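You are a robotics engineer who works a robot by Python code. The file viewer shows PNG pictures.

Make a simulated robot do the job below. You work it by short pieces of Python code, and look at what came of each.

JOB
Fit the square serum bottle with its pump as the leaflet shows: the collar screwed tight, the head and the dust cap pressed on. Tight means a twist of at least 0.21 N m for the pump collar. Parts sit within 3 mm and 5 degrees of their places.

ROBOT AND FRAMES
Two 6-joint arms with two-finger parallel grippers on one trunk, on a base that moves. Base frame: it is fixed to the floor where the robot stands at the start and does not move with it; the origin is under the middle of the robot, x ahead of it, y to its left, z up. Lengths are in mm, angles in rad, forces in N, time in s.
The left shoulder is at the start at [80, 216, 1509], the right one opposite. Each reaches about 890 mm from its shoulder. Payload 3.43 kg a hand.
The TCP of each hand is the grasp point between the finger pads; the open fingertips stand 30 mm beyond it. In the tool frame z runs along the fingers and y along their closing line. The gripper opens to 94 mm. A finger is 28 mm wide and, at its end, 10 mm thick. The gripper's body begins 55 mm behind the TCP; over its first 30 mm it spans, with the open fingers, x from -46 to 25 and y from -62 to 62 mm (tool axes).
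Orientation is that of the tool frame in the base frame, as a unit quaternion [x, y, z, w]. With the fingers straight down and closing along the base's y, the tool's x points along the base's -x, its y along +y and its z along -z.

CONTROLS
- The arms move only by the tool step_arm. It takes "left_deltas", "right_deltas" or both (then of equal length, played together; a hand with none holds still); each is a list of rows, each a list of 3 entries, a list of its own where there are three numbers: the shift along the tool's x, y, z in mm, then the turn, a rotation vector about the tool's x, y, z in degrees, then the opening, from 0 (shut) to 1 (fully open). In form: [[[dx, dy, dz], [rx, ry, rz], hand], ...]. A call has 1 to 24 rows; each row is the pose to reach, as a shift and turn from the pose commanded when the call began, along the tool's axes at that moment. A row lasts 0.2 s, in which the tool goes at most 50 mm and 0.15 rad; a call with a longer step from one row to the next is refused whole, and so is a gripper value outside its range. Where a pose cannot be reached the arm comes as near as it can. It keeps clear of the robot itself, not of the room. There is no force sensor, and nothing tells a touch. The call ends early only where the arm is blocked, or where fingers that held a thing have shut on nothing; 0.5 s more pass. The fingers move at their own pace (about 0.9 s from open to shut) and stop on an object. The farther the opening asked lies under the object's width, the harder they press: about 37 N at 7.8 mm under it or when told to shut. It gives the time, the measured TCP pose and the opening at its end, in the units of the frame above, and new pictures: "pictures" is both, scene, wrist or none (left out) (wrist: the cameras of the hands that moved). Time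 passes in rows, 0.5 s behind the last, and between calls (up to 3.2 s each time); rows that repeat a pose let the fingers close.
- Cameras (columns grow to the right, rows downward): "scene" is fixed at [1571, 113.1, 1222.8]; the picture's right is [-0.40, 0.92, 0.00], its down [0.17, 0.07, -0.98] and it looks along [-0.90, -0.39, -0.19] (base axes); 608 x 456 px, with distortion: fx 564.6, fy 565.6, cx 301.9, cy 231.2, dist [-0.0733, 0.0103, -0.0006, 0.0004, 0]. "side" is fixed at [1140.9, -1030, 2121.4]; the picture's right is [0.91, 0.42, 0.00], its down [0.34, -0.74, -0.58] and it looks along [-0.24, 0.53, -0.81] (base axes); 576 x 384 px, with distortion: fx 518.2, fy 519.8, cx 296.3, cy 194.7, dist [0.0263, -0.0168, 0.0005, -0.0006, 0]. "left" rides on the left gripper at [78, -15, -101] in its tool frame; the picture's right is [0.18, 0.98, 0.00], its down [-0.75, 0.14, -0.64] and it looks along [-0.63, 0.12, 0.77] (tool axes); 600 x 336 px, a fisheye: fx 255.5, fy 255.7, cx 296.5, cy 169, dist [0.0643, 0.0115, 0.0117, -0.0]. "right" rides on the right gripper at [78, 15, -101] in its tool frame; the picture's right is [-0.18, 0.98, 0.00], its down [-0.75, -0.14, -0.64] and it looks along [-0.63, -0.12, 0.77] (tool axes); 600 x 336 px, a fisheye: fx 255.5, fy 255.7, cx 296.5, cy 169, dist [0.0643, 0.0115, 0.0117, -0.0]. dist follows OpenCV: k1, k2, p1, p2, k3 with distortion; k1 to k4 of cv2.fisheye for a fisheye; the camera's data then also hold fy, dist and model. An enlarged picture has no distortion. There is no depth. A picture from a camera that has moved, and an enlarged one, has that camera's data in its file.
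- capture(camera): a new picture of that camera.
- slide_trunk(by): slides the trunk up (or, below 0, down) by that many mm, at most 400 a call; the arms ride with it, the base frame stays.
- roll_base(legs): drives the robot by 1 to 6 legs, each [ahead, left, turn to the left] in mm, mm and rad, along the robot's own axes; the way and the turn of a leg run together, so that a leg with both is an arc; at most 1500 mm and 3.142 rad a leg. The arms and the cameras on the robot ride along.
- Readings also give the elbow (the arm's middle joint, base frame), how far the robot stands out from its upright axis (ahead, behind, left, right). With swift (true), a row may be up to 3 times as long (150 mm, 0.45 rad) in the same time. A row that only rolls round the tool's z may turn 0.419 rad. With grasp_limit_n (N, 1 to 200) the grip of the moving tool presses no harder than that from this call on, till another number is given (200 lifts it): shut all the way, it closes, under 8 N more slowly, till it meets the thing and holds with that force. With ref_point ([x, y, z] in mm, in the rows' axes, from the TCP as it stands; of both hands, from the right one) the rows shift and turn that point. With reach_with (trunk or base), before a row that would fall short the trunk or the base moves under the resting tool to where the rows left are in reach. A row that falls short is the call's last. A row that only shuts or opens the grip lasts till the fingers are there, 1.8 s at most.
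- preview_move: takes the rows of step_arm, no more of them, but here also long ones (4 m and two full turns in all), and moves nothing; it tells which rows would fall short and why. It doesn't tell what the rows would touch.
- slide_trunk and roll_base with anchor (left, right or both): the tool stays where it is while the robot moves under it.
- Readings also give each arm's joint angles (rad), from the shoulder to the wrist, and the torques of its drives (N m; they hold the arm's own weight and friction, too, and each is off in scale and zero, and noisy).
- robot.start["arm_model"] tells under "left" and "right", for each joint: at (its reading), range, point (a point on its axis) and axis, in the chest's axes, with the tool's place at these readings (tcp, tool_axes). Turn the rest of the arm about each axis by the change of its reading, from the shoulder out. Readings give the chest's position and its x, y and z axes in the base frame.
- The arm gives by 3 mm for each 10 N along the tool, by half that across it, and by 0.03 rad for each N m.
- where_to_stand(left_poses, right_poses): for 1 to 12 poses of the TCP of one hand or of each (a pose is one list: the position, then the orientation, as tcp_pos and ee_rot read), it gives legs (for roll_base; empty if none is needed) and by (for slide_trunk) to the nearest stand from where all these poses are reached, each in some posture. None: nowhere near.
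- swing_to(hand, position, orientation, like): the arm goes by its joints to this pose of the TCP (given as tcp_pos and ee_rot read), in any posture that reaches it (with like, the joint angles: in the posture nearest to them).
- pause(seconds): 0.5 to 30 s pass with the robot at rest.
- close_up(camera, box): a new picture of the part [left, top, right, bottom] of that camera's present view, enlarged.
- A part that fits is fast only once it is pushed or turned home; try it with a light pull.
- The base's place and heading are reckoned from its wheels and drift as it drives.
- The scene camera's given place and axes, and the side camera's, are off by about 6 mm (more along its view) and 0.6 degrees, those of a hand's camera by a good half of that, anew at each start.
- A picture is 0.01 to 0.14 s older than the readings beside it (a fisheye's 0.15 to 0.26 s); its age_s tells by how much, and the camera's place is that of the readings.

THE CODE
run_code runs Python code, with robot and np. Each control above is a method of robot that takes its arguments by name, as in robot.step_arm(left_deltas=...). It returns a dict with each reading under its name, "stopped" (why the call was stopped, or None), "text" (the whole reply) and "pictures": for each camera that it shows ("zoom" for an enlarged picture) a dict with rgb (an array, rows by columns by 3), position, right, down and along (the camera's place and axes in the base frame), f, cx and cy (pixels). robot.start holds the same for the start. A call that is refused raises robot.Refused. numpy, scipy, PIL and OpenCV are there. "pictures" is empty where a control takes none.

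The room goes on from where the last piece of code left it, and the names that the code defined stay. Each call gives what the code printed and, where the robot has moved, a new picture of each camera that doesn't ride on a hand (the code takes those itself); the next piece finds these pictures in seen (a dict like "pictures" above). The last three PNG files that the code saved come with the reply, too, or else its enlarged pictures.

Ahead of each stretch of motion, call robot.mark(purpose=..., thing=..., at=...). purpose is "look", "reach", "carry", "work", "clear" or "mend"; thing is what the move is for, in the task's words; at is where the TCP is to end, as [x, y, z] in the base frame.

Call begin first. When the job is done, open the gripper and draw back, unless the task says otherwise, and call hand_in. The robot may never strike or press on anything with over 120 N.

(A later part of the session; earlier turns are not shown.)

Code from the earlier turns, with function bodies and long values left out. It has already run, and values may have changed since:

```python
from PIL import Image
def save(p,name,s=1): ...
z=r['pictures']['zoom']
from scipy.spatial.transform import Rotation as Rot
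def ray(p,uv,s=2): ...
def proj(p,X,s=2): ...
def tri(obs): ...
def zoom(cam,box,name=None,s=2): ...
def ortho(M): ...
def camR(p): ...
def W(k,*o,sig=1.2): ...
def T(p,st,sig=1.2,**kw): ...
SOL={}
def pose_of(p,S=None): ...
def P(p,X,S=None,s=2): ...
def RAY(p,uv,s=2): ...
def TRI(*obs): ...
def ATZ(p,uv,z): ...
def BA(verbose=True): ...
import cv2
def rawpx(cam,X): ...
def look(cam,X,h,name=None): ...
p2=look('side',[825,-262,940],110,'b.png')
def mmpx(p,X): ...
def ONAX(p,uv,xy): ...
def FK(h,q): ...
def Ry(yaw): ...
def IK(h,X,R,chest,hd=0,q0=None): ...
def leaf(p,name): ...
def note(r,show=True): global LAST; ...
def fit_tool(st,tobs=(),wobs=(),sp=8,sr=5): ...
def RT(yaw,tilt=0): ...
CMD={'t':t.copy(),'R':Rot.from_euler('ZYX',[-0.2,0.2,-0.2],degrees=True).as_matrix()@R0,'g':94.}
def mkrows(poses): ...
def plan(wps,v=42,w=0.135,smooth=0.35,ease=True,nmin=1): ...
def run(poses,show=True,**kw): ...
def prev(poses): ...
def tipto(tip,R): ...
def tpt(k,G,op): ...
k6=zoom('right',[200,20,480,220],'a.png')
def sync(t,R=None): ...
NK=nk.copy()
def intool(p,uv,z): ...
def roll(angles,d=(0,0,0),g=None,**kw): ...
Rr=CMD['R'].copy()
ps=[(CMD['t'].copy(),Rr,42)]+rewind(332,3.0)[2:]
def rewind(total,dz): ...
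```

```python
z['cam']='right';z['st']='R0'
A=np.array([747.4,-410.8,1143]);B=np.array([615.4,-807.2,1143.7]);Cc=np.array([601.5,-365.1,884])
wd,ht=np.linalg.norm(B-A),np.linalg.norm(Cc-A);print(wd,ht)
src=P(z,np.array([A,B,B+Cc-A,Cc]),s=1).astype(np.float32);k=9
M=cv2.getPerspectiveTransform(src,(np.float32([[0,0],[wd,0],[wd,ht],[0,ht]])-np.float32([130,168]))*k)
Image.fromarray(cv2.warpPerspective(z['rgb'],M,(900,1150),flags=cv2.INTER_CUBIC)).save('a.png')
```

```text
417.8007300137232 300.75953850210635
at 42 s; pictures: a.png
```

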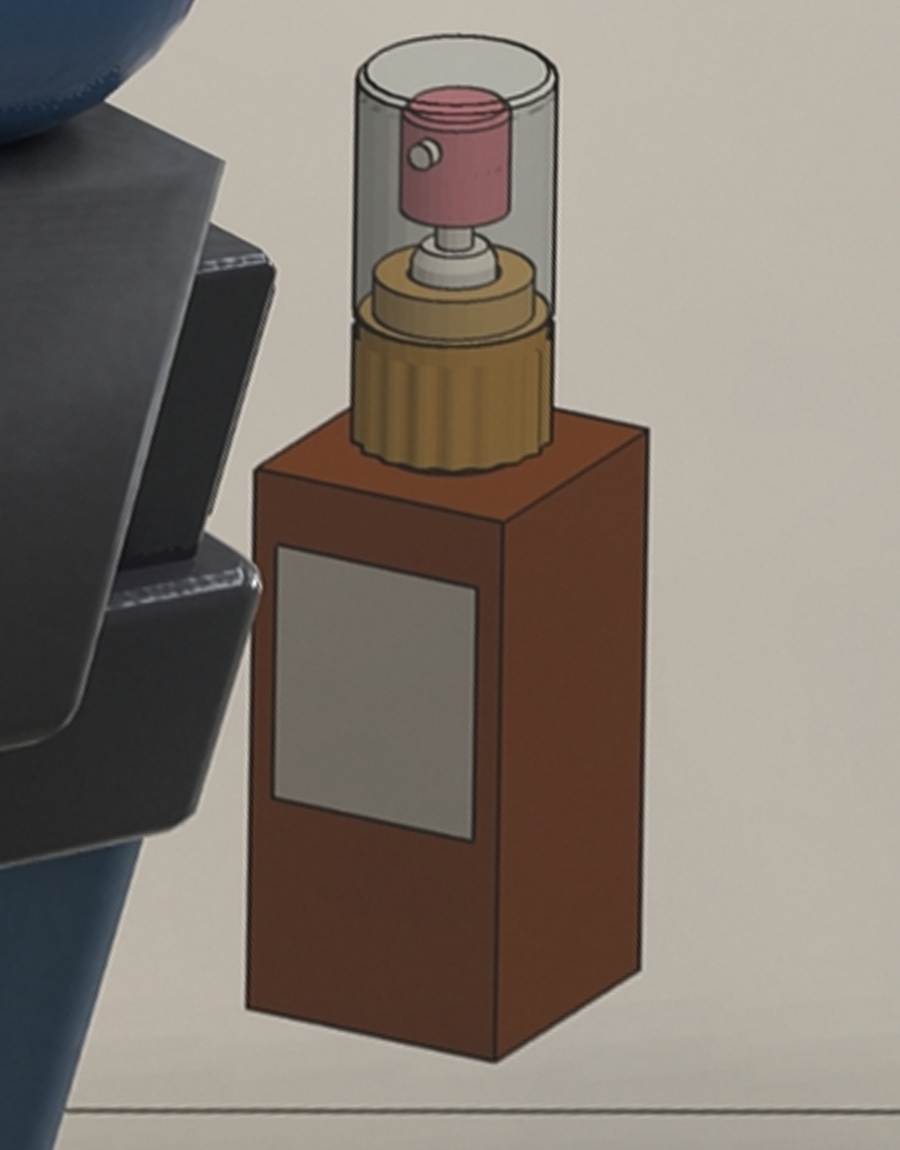

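```python
def stroke(total,dz,close=True,step=23.8):
    t0,Rr=CMD['t'].copy(),CMD['R'].copy();n=int(np.ceil(total/step))
    return ([(t0,Rr,0)] if close else [])+[(t0+[0,0,dz*(i+1)/n],Rr@Rot.from_euler('z',total*(i+1)/n,degrees=True).as_matrix(),0) for i in range(n)]
r=run(stroke(333,-3.6))
m1=look('scene',NK+[0,0,0],75,'a.png');m2=look('side',NK+[0,0,-40],120,'b.png');m3=look('right',NK+[0,0,5],80,'c.png')
```

```text
22 t 46.3 stopped None tcp [685.5, -222.8, 1009.2] ypr [137.91   0.26   0.02] op 28.6 
  q [0.949, 0.365, 0.0, 1.422, 0.002, -1.785, 2.929] tau [-0.12, 13.0, 0.77, 5.02, -0.13, -0.04, -0.04] chest [322.3, 384.9, 1507.9]
  cmd [ 683.92 -220.24 1008.07] read-cmd [ 1.58 -2.56  1.13]
at 46 s; pictures: scene, side, a.png, b.png, c.png
```

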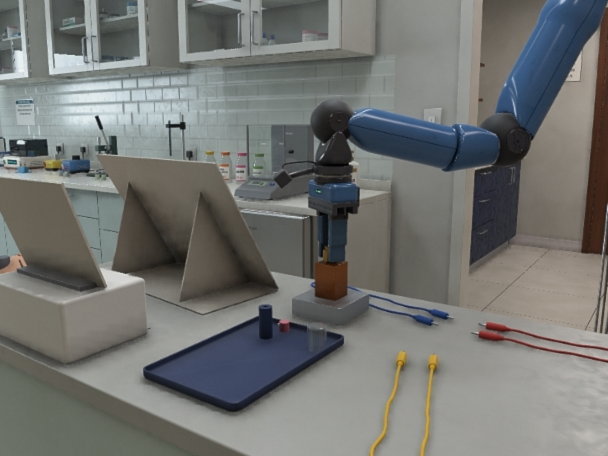

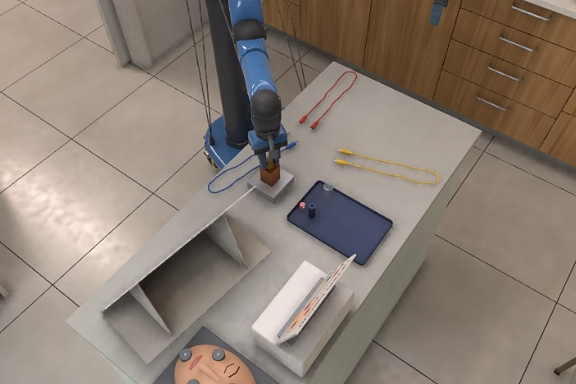

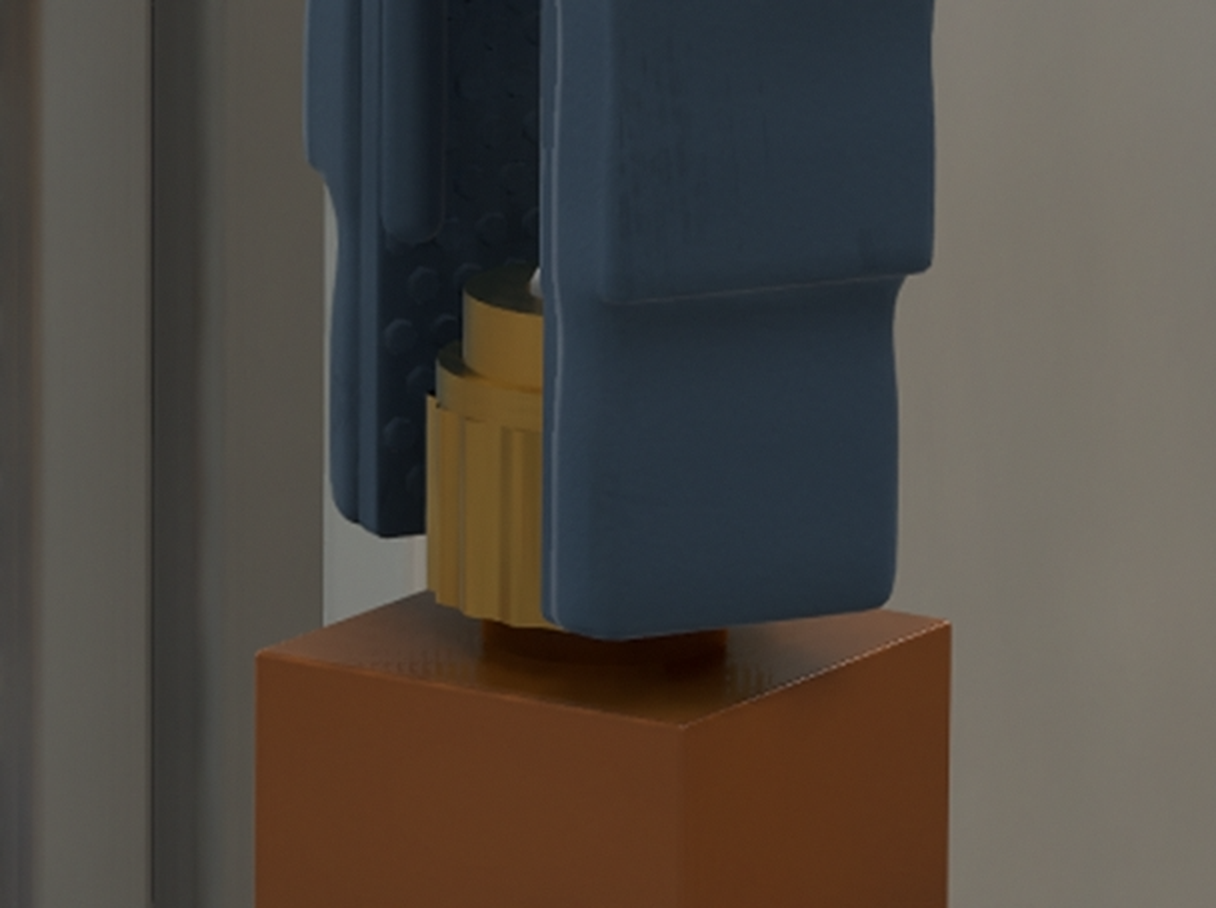

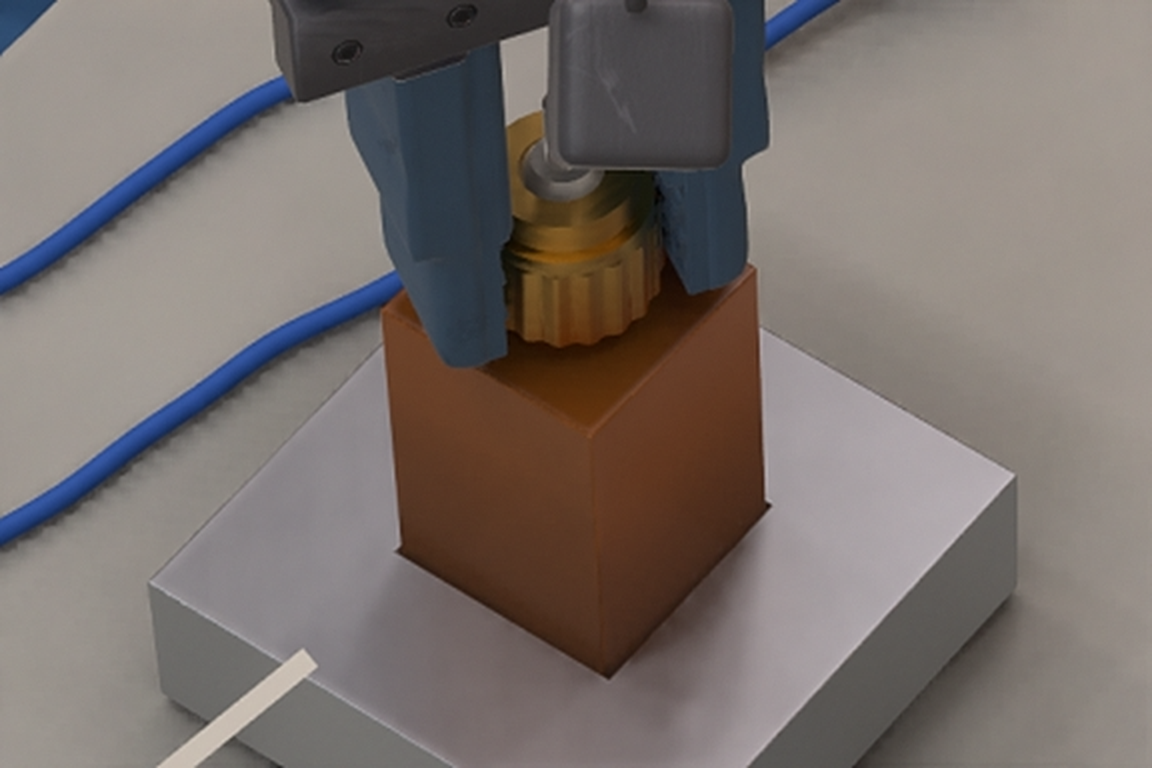

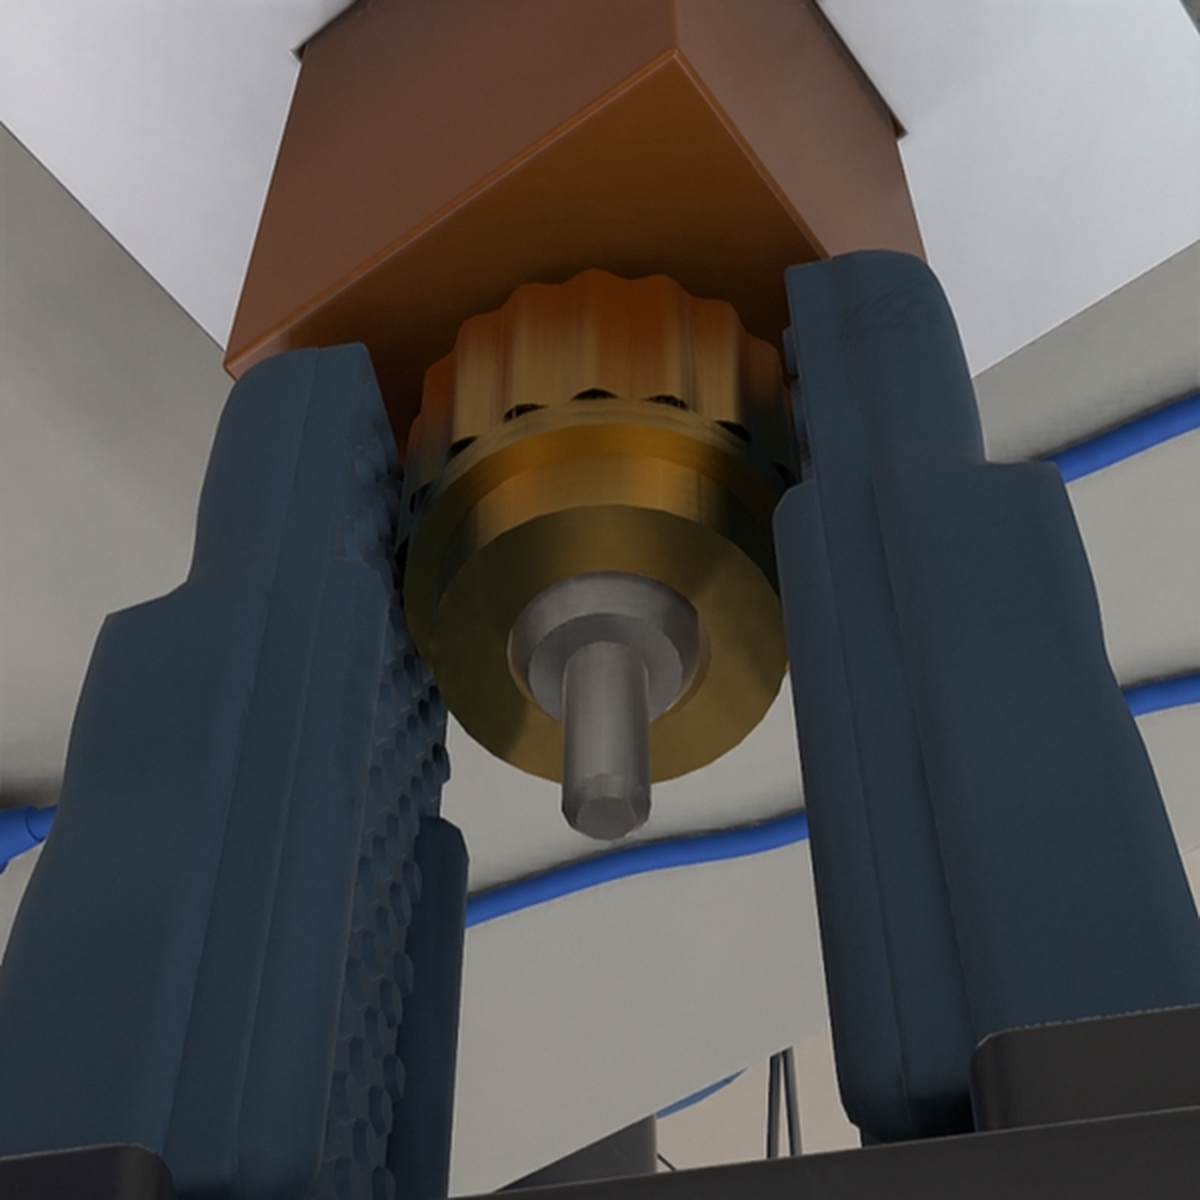

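```python
r=run(rewind(332,1.0))
r=run(stroke(214,-3.2))
m1=look('scene',NK+[0,0,0],75,'a.png');m2=look('side',NK+[0,0,-40],120,'b.png');m3=look('right',NK+[0,0,5],80,'c.png')
```

```text
23 t 50.2 stopped None tcp [685.8, -222.3, 1008.9] ypr [110.36  -0.22   0.29] op 42.5 
  q [0.946, 0.367, 0.0, 1.419, -0.003, -1.791, -2.871] tau [0.81, 13.94, 0.56, 6.38, -0.18, 0.19, -0.07] chest [322.6, 384.5, 1507.9]
  cmd [ 683.92 -220.24 1009.07] read-cmd [ 1.88 -2.06 -0.17]
24 t 53.5 stopped None tcp [686.3, -222.8, 1006.6] ypr [-104.22    0.16   -0.02] op 28.7 
  q [0.949, 0.367, 0.0, 1.415, 0.002, -1.782, 0.871] tau [0.73, 12.64, 0.68, 5.4, 0.0, -0.09, -0.08] chest [322.6, 384.0, 1507.8]
  cmd [ 683.92 -220.24 1005.87] read-cmd [ 2.38 -2.56  0.73]
at 53 s; pictures: scene, side, a.png, b.png, c.png
```

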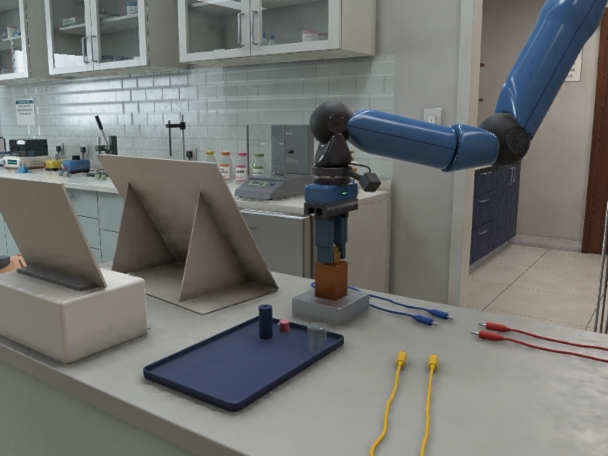

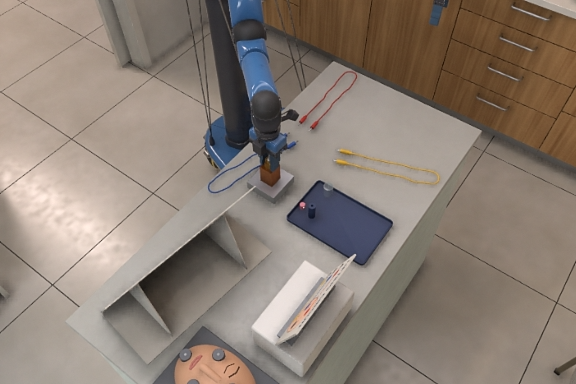

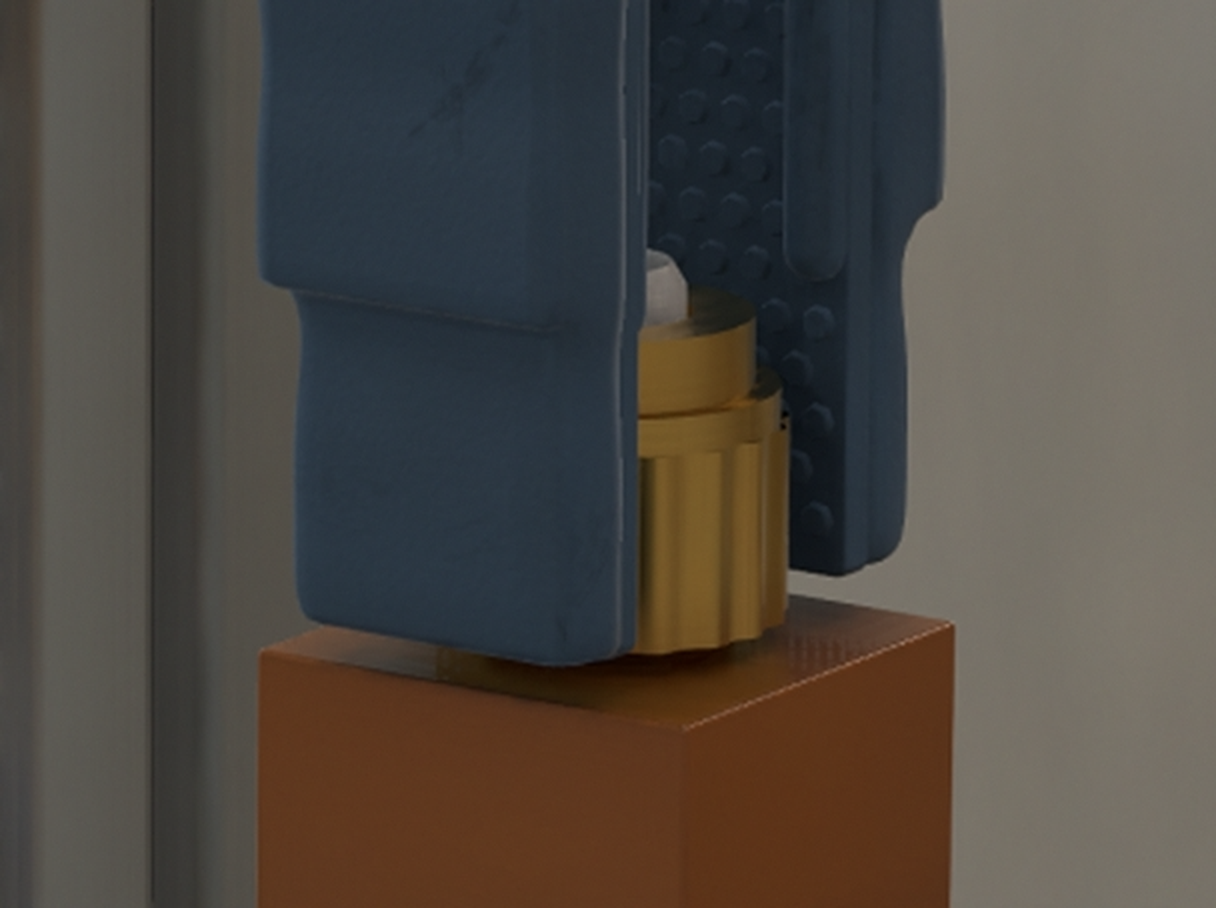

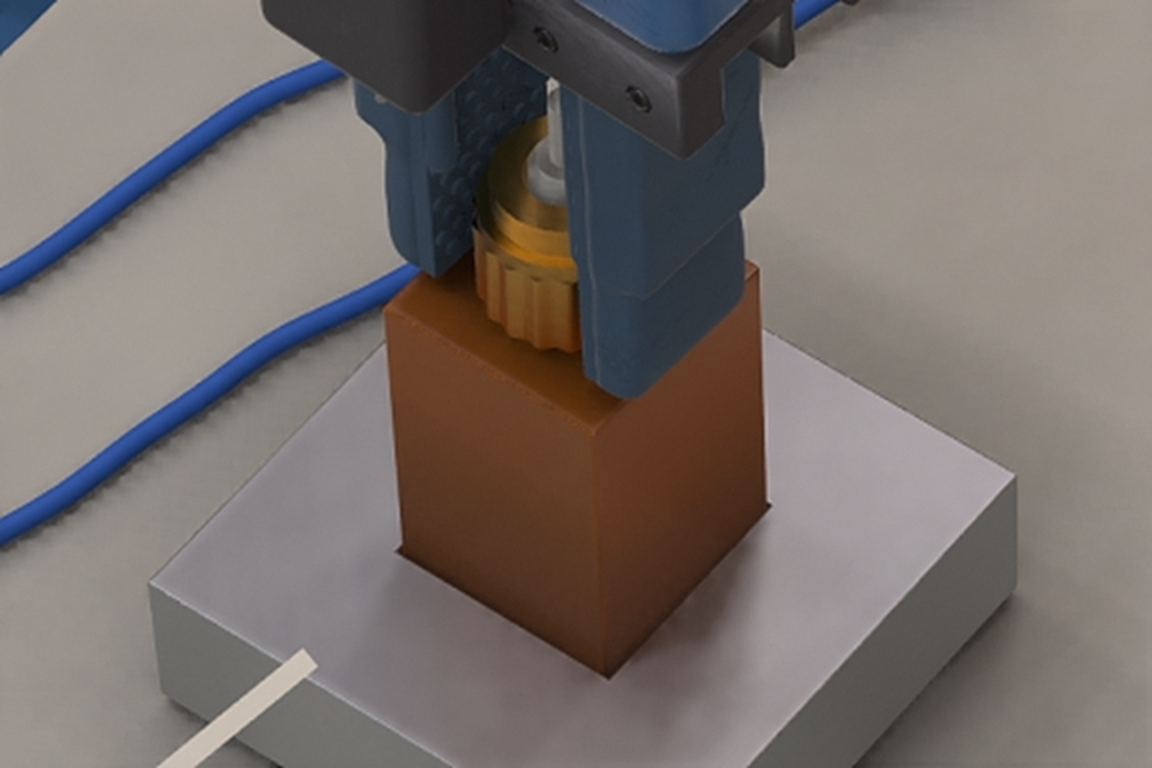

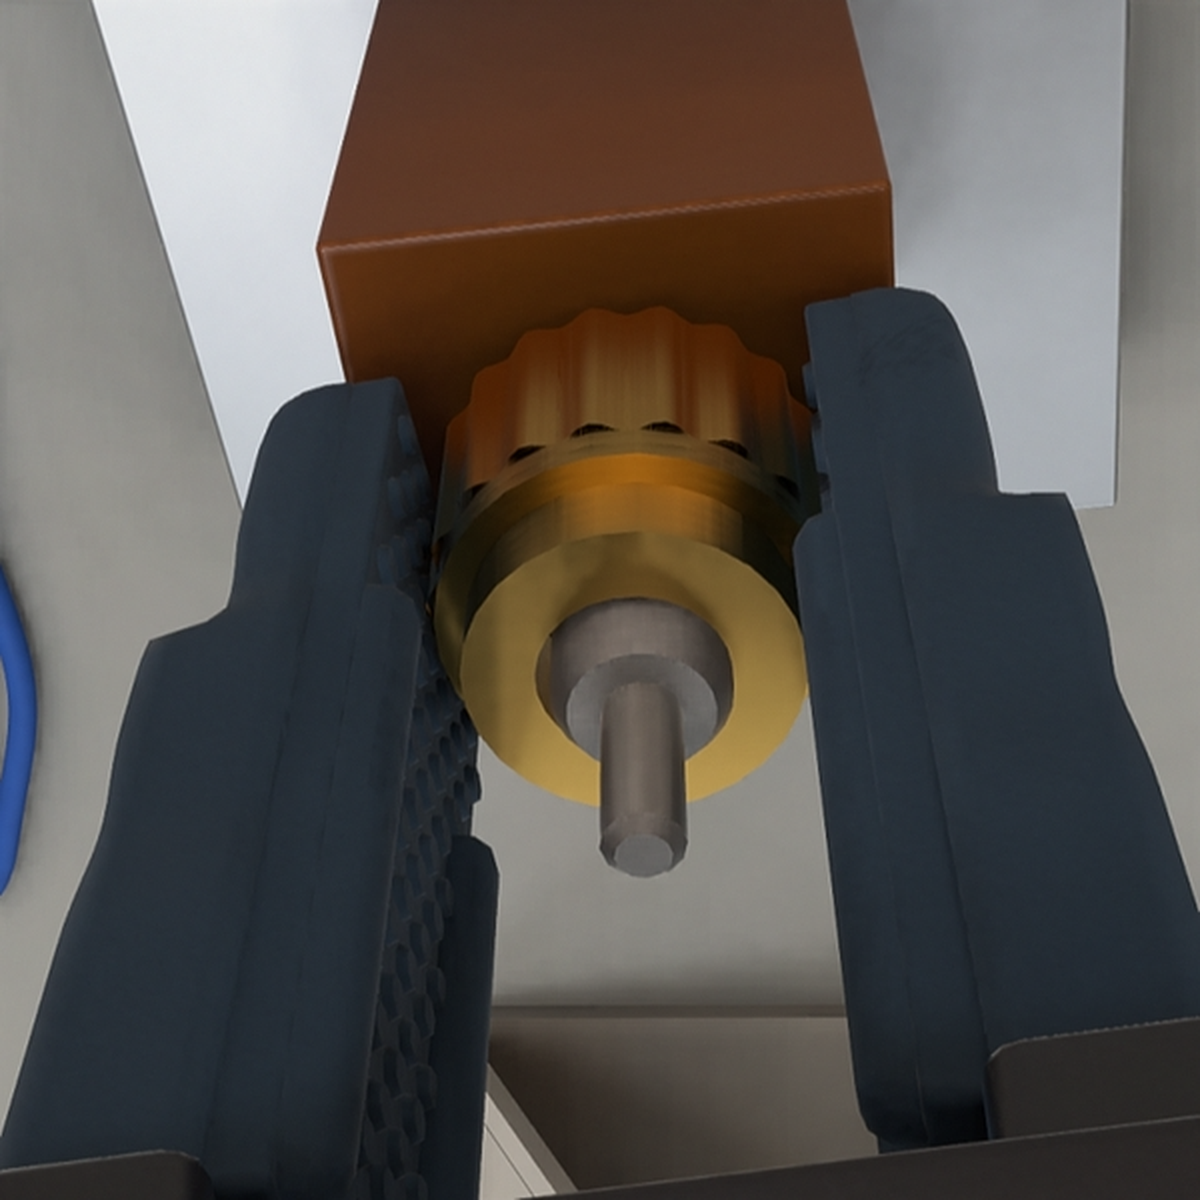

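```python
ref3=m3
for i in range(4):
    r=run(stroke(23.5,-0.3,close=False))
    if r['right_joint torques'][6]>0.06 or r['stopped']: break
m1=look('scene',NK+[0,0,0],75,'a.png');m2=look('side',NK+[0,0,-40],120,'b.png');m3=look('right',NK+[0,0,5],80,'c.png')
```

```text
25 t 54.1 stopped None tcp [686.2, -222.7, 1006.4] ypr [-127.54    0.      0.  ] op 28.7 
  q [0.949, 0.367, 0.0, 1.414, 0.002, -1.78, 1.279] tau [-0.09, 13.96, 0.83, 5.76, 0.06, -0.02, -0.04] chest [322.4, 384.5, 1507.9]
  cmd [ 683.92 -220.24 1005.57] read-cmd [ 2.28 -2.46  0.83]
26 t 54.8 stopped None tcp [685.7, -222.8, 1007.0] ypr [-150.71    0.      0.  ] op 28.2 
  q [0.949, 0.365, 0.0, 1.412, 0.002, -1.778, 1.684] tau [0.36, 14.68, 0.85, 5.49, -0.14, 0.17, 0.16] chest [322.6, 384.5, 1507.8]
  cmd [ 683.92 -220.24 1005.27] read-cmd [ 1.78 -2.56  1.73]
at 55 s; pictures: scene, side, a.png, b.png, c.png
```

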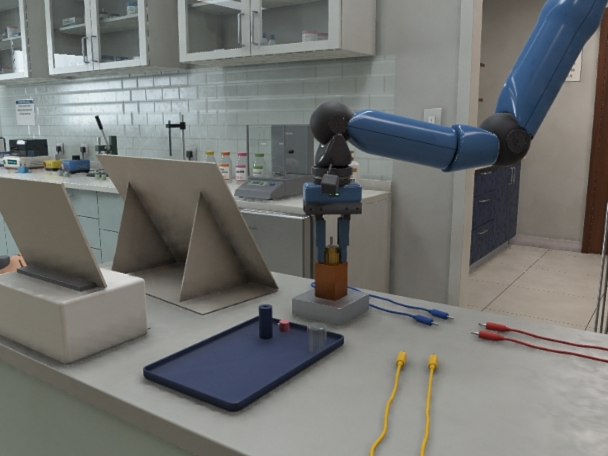

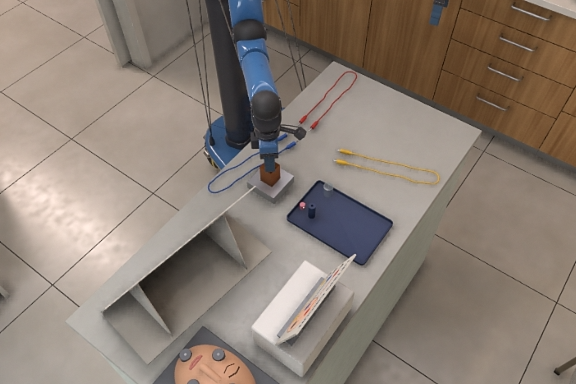

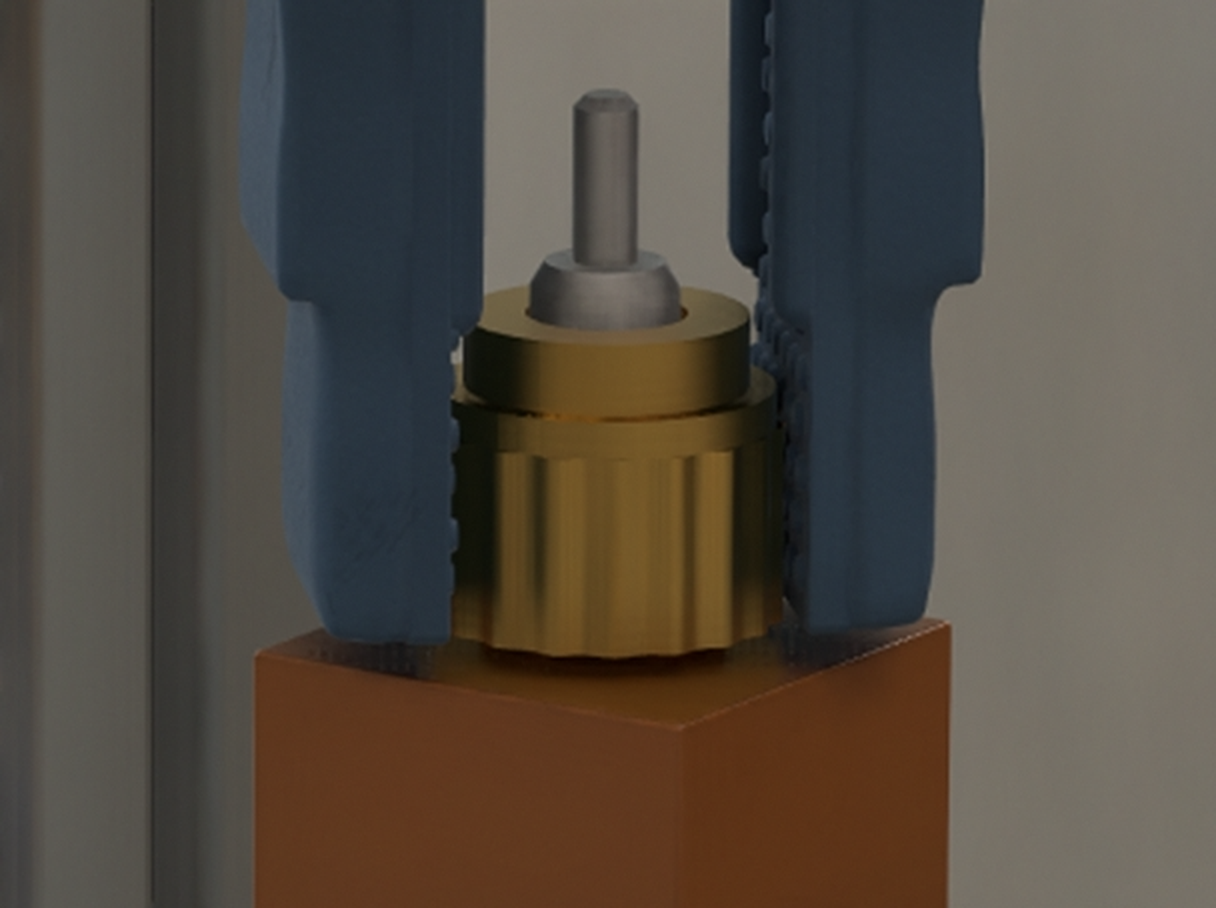

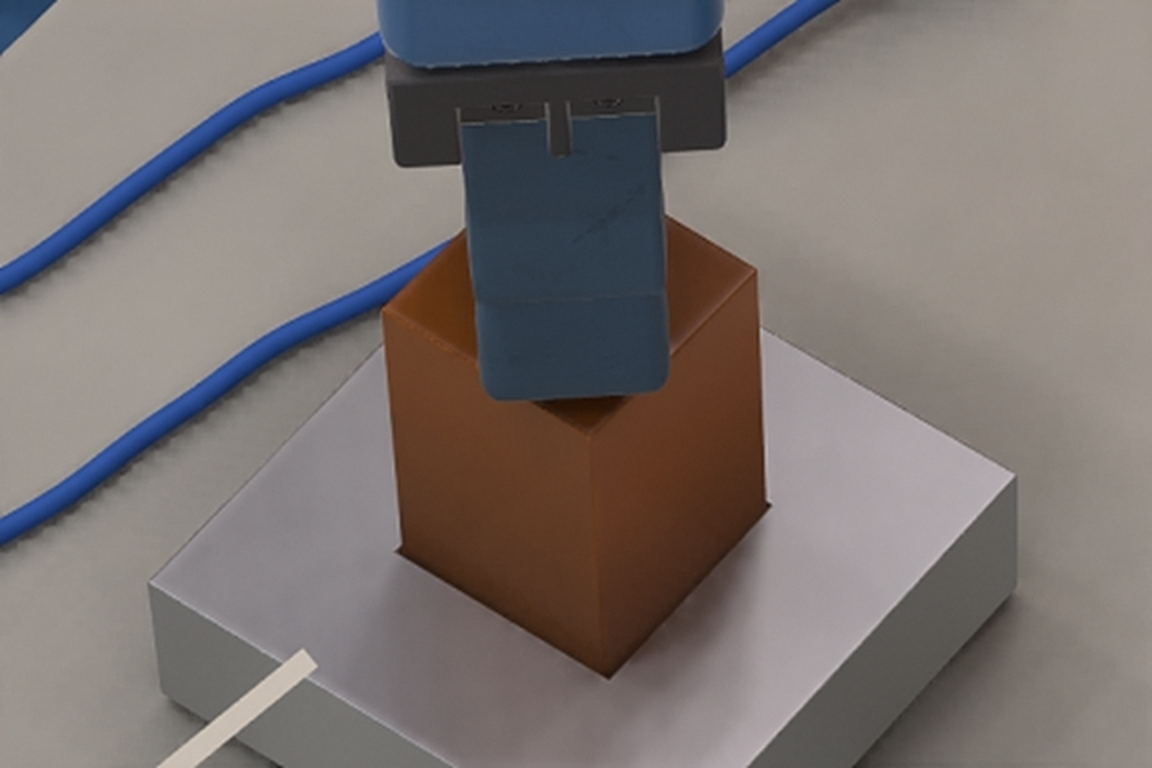

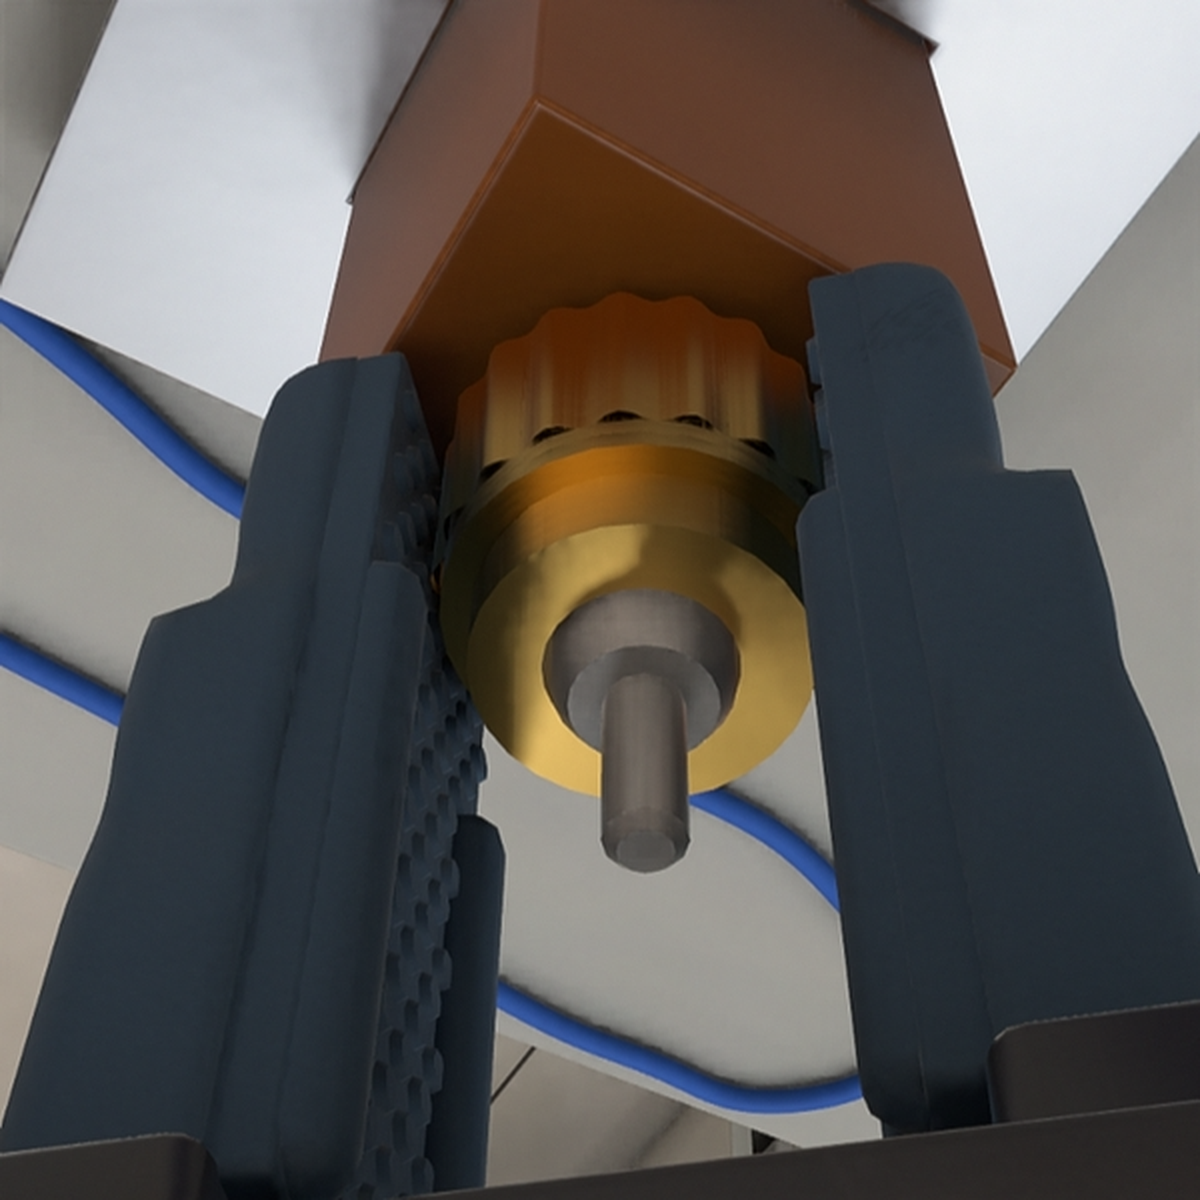

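```python
print(ONAX(m1,(606,313),NK))
t0,Rr=CMD['t'].copy(),CMD['R'].copy()
r=run([(t0+[0,0,-0.3*(i+1)],Rr@Rot.from_euler('z',a,degrees=True).as_matrix(),0) for i,a in enumerate((1,4,9,14,18))],grasp_limit_n=35)
m1=look('scene',NK+[0,0,0],75,'a.png');m2=look('side',NK+[0,0,-40],120,'b.png');m3=look('right',NK+[0,0,5],80,'c.png')
```

```text
[ 684.4  -220.18  999.85]
27 t 56.1 stopped None tcp [685.3, -222.8, 1006.8] ypr [-168.29    0.11    0.01] op 28.1 
  q [0.949, 0.363, 0.0, 1.415, 0.003, -1.777, 1.99] tau [1.16, 11.85, 0.86, 4.87, -0.39, -0.37, 0.31] chest [322.6, 384.3, 1507.9]
  cmd [ 683.92 -220.24 1003.77] read-cmd [ 1.38 -2.56  3.03]
at 56 s; pictures: scene, side, a.png, b.png, c.png
```

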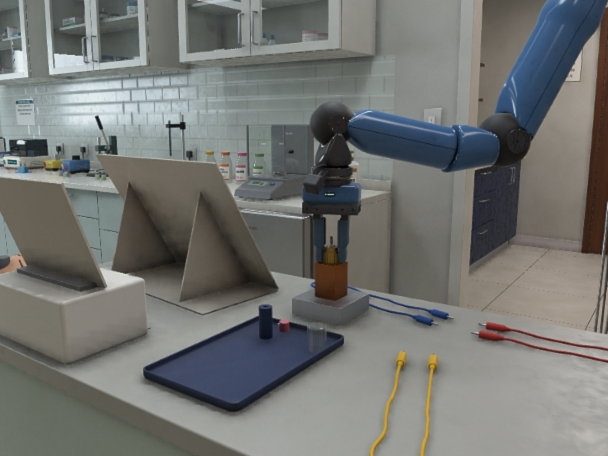

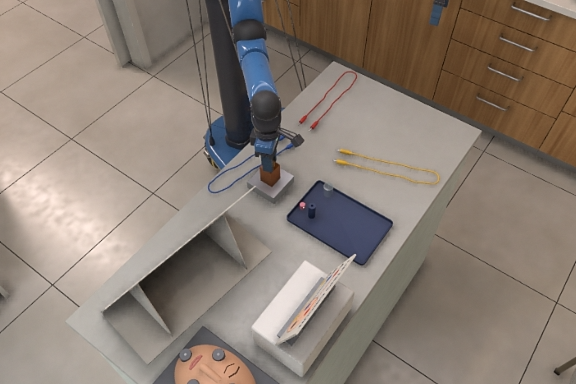

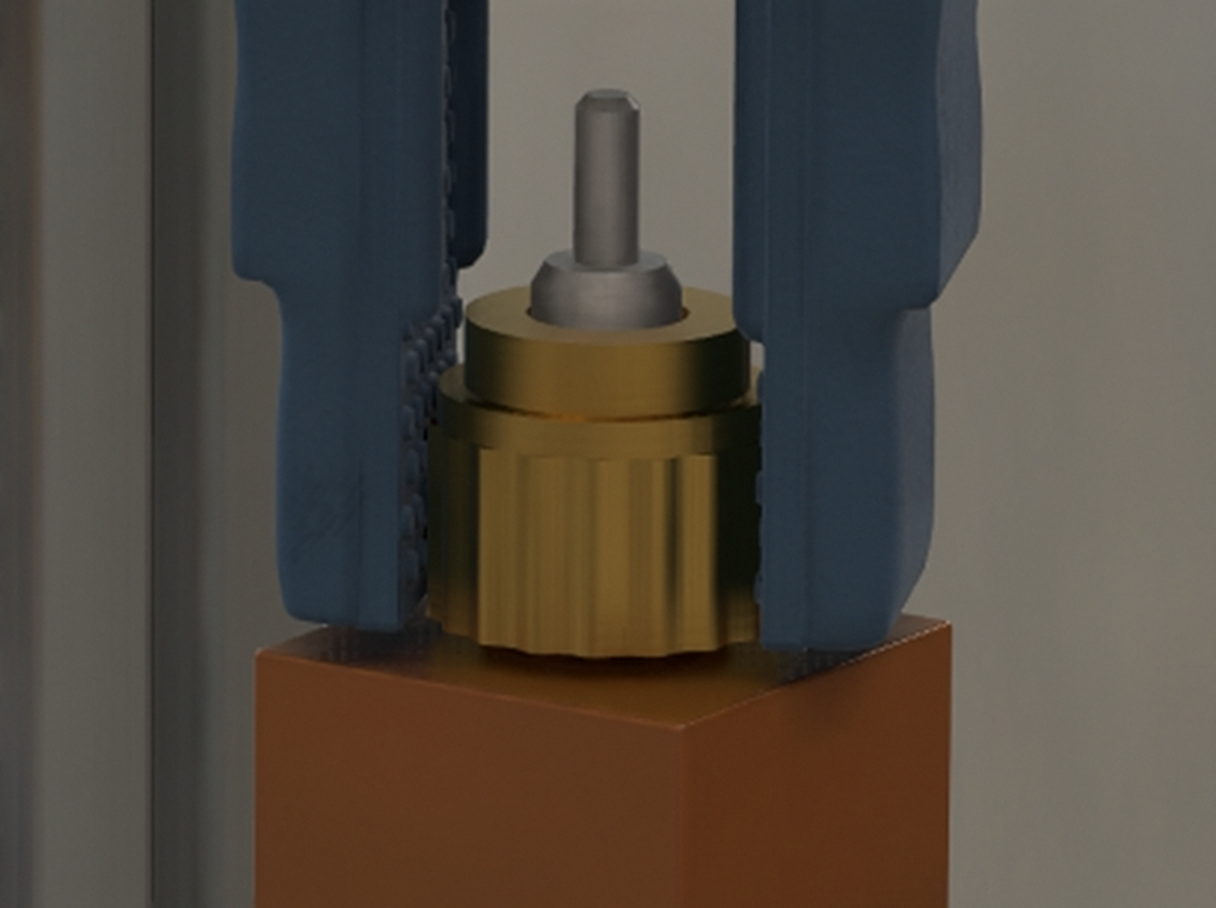

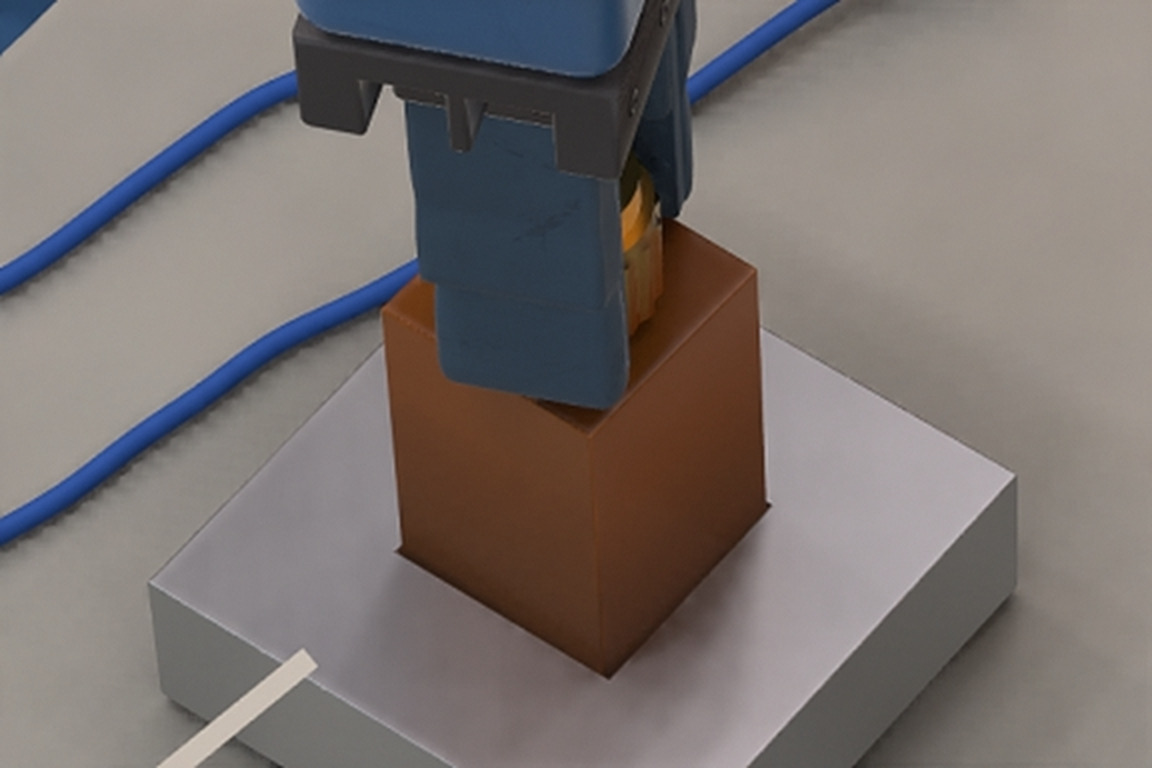

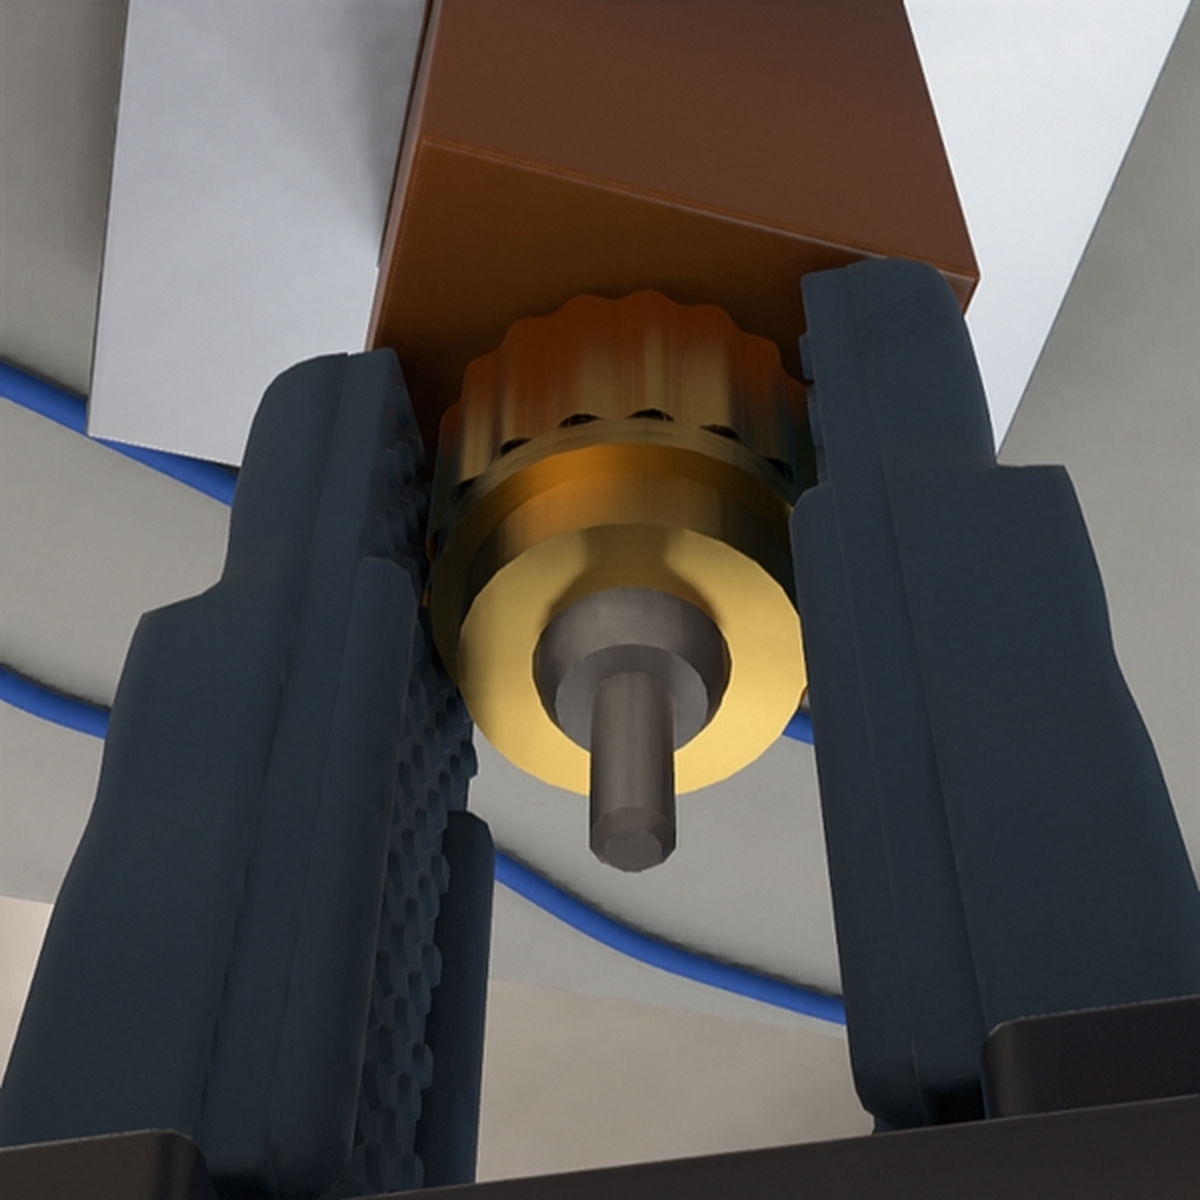

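```python
HD=SOL['w']['head'].copy()
q1=look('side',HD+[0,0,-8],60,'a.png');q2=look('scene',HD+[0,0,-8],60,'b.png')
n=np.array([np.cos(np.radians(169)),np.sin(np.radians(169)),0])
for p,uv in [(p2,(165,655)),(p2,(720,18)),(k6,(108,425)),(k6,(345,0))]:
    print('outer rim',[round((ATZ(p,uv,zz)-HD)@n,1) for zz in (888,891,894)])
for p,uv in [(p2,(180,675)),(p2,(745,20)),(k6,(125,420)),(k6,(362,0))]:
    print('inner rim',[round((ATZ(p,uv,zz)-HD)@n,1) for zz in (888,891,894)])
```

```text
outer rim [np.float64(18.5), np.float64(17.3), np.float64(16.2)]
outer rim [np.float64(19.0), np.float64(17.7), np.float64(16.5)]
outer rim [np.float64(15.9), np.float64(16.2), np.float64(16.4)]
outer rim [np.float64(16.3), np.float64(16.5), np.float64(16.8)]
inner rim [np.float64(14.7), np.float64(13.5), np.float64(12.3)]
inner rim [np.float64(15.6), np.float64(14.4), np.float64(13.2)]
inner rim [np.float64(13.0), np.float64(13.4), np.float64(13.7)]
inner rim [np.float64(13.8), np.float64(14.1), np.float64(14.4)]
at 56 s; pictures: a.png, b.png
```

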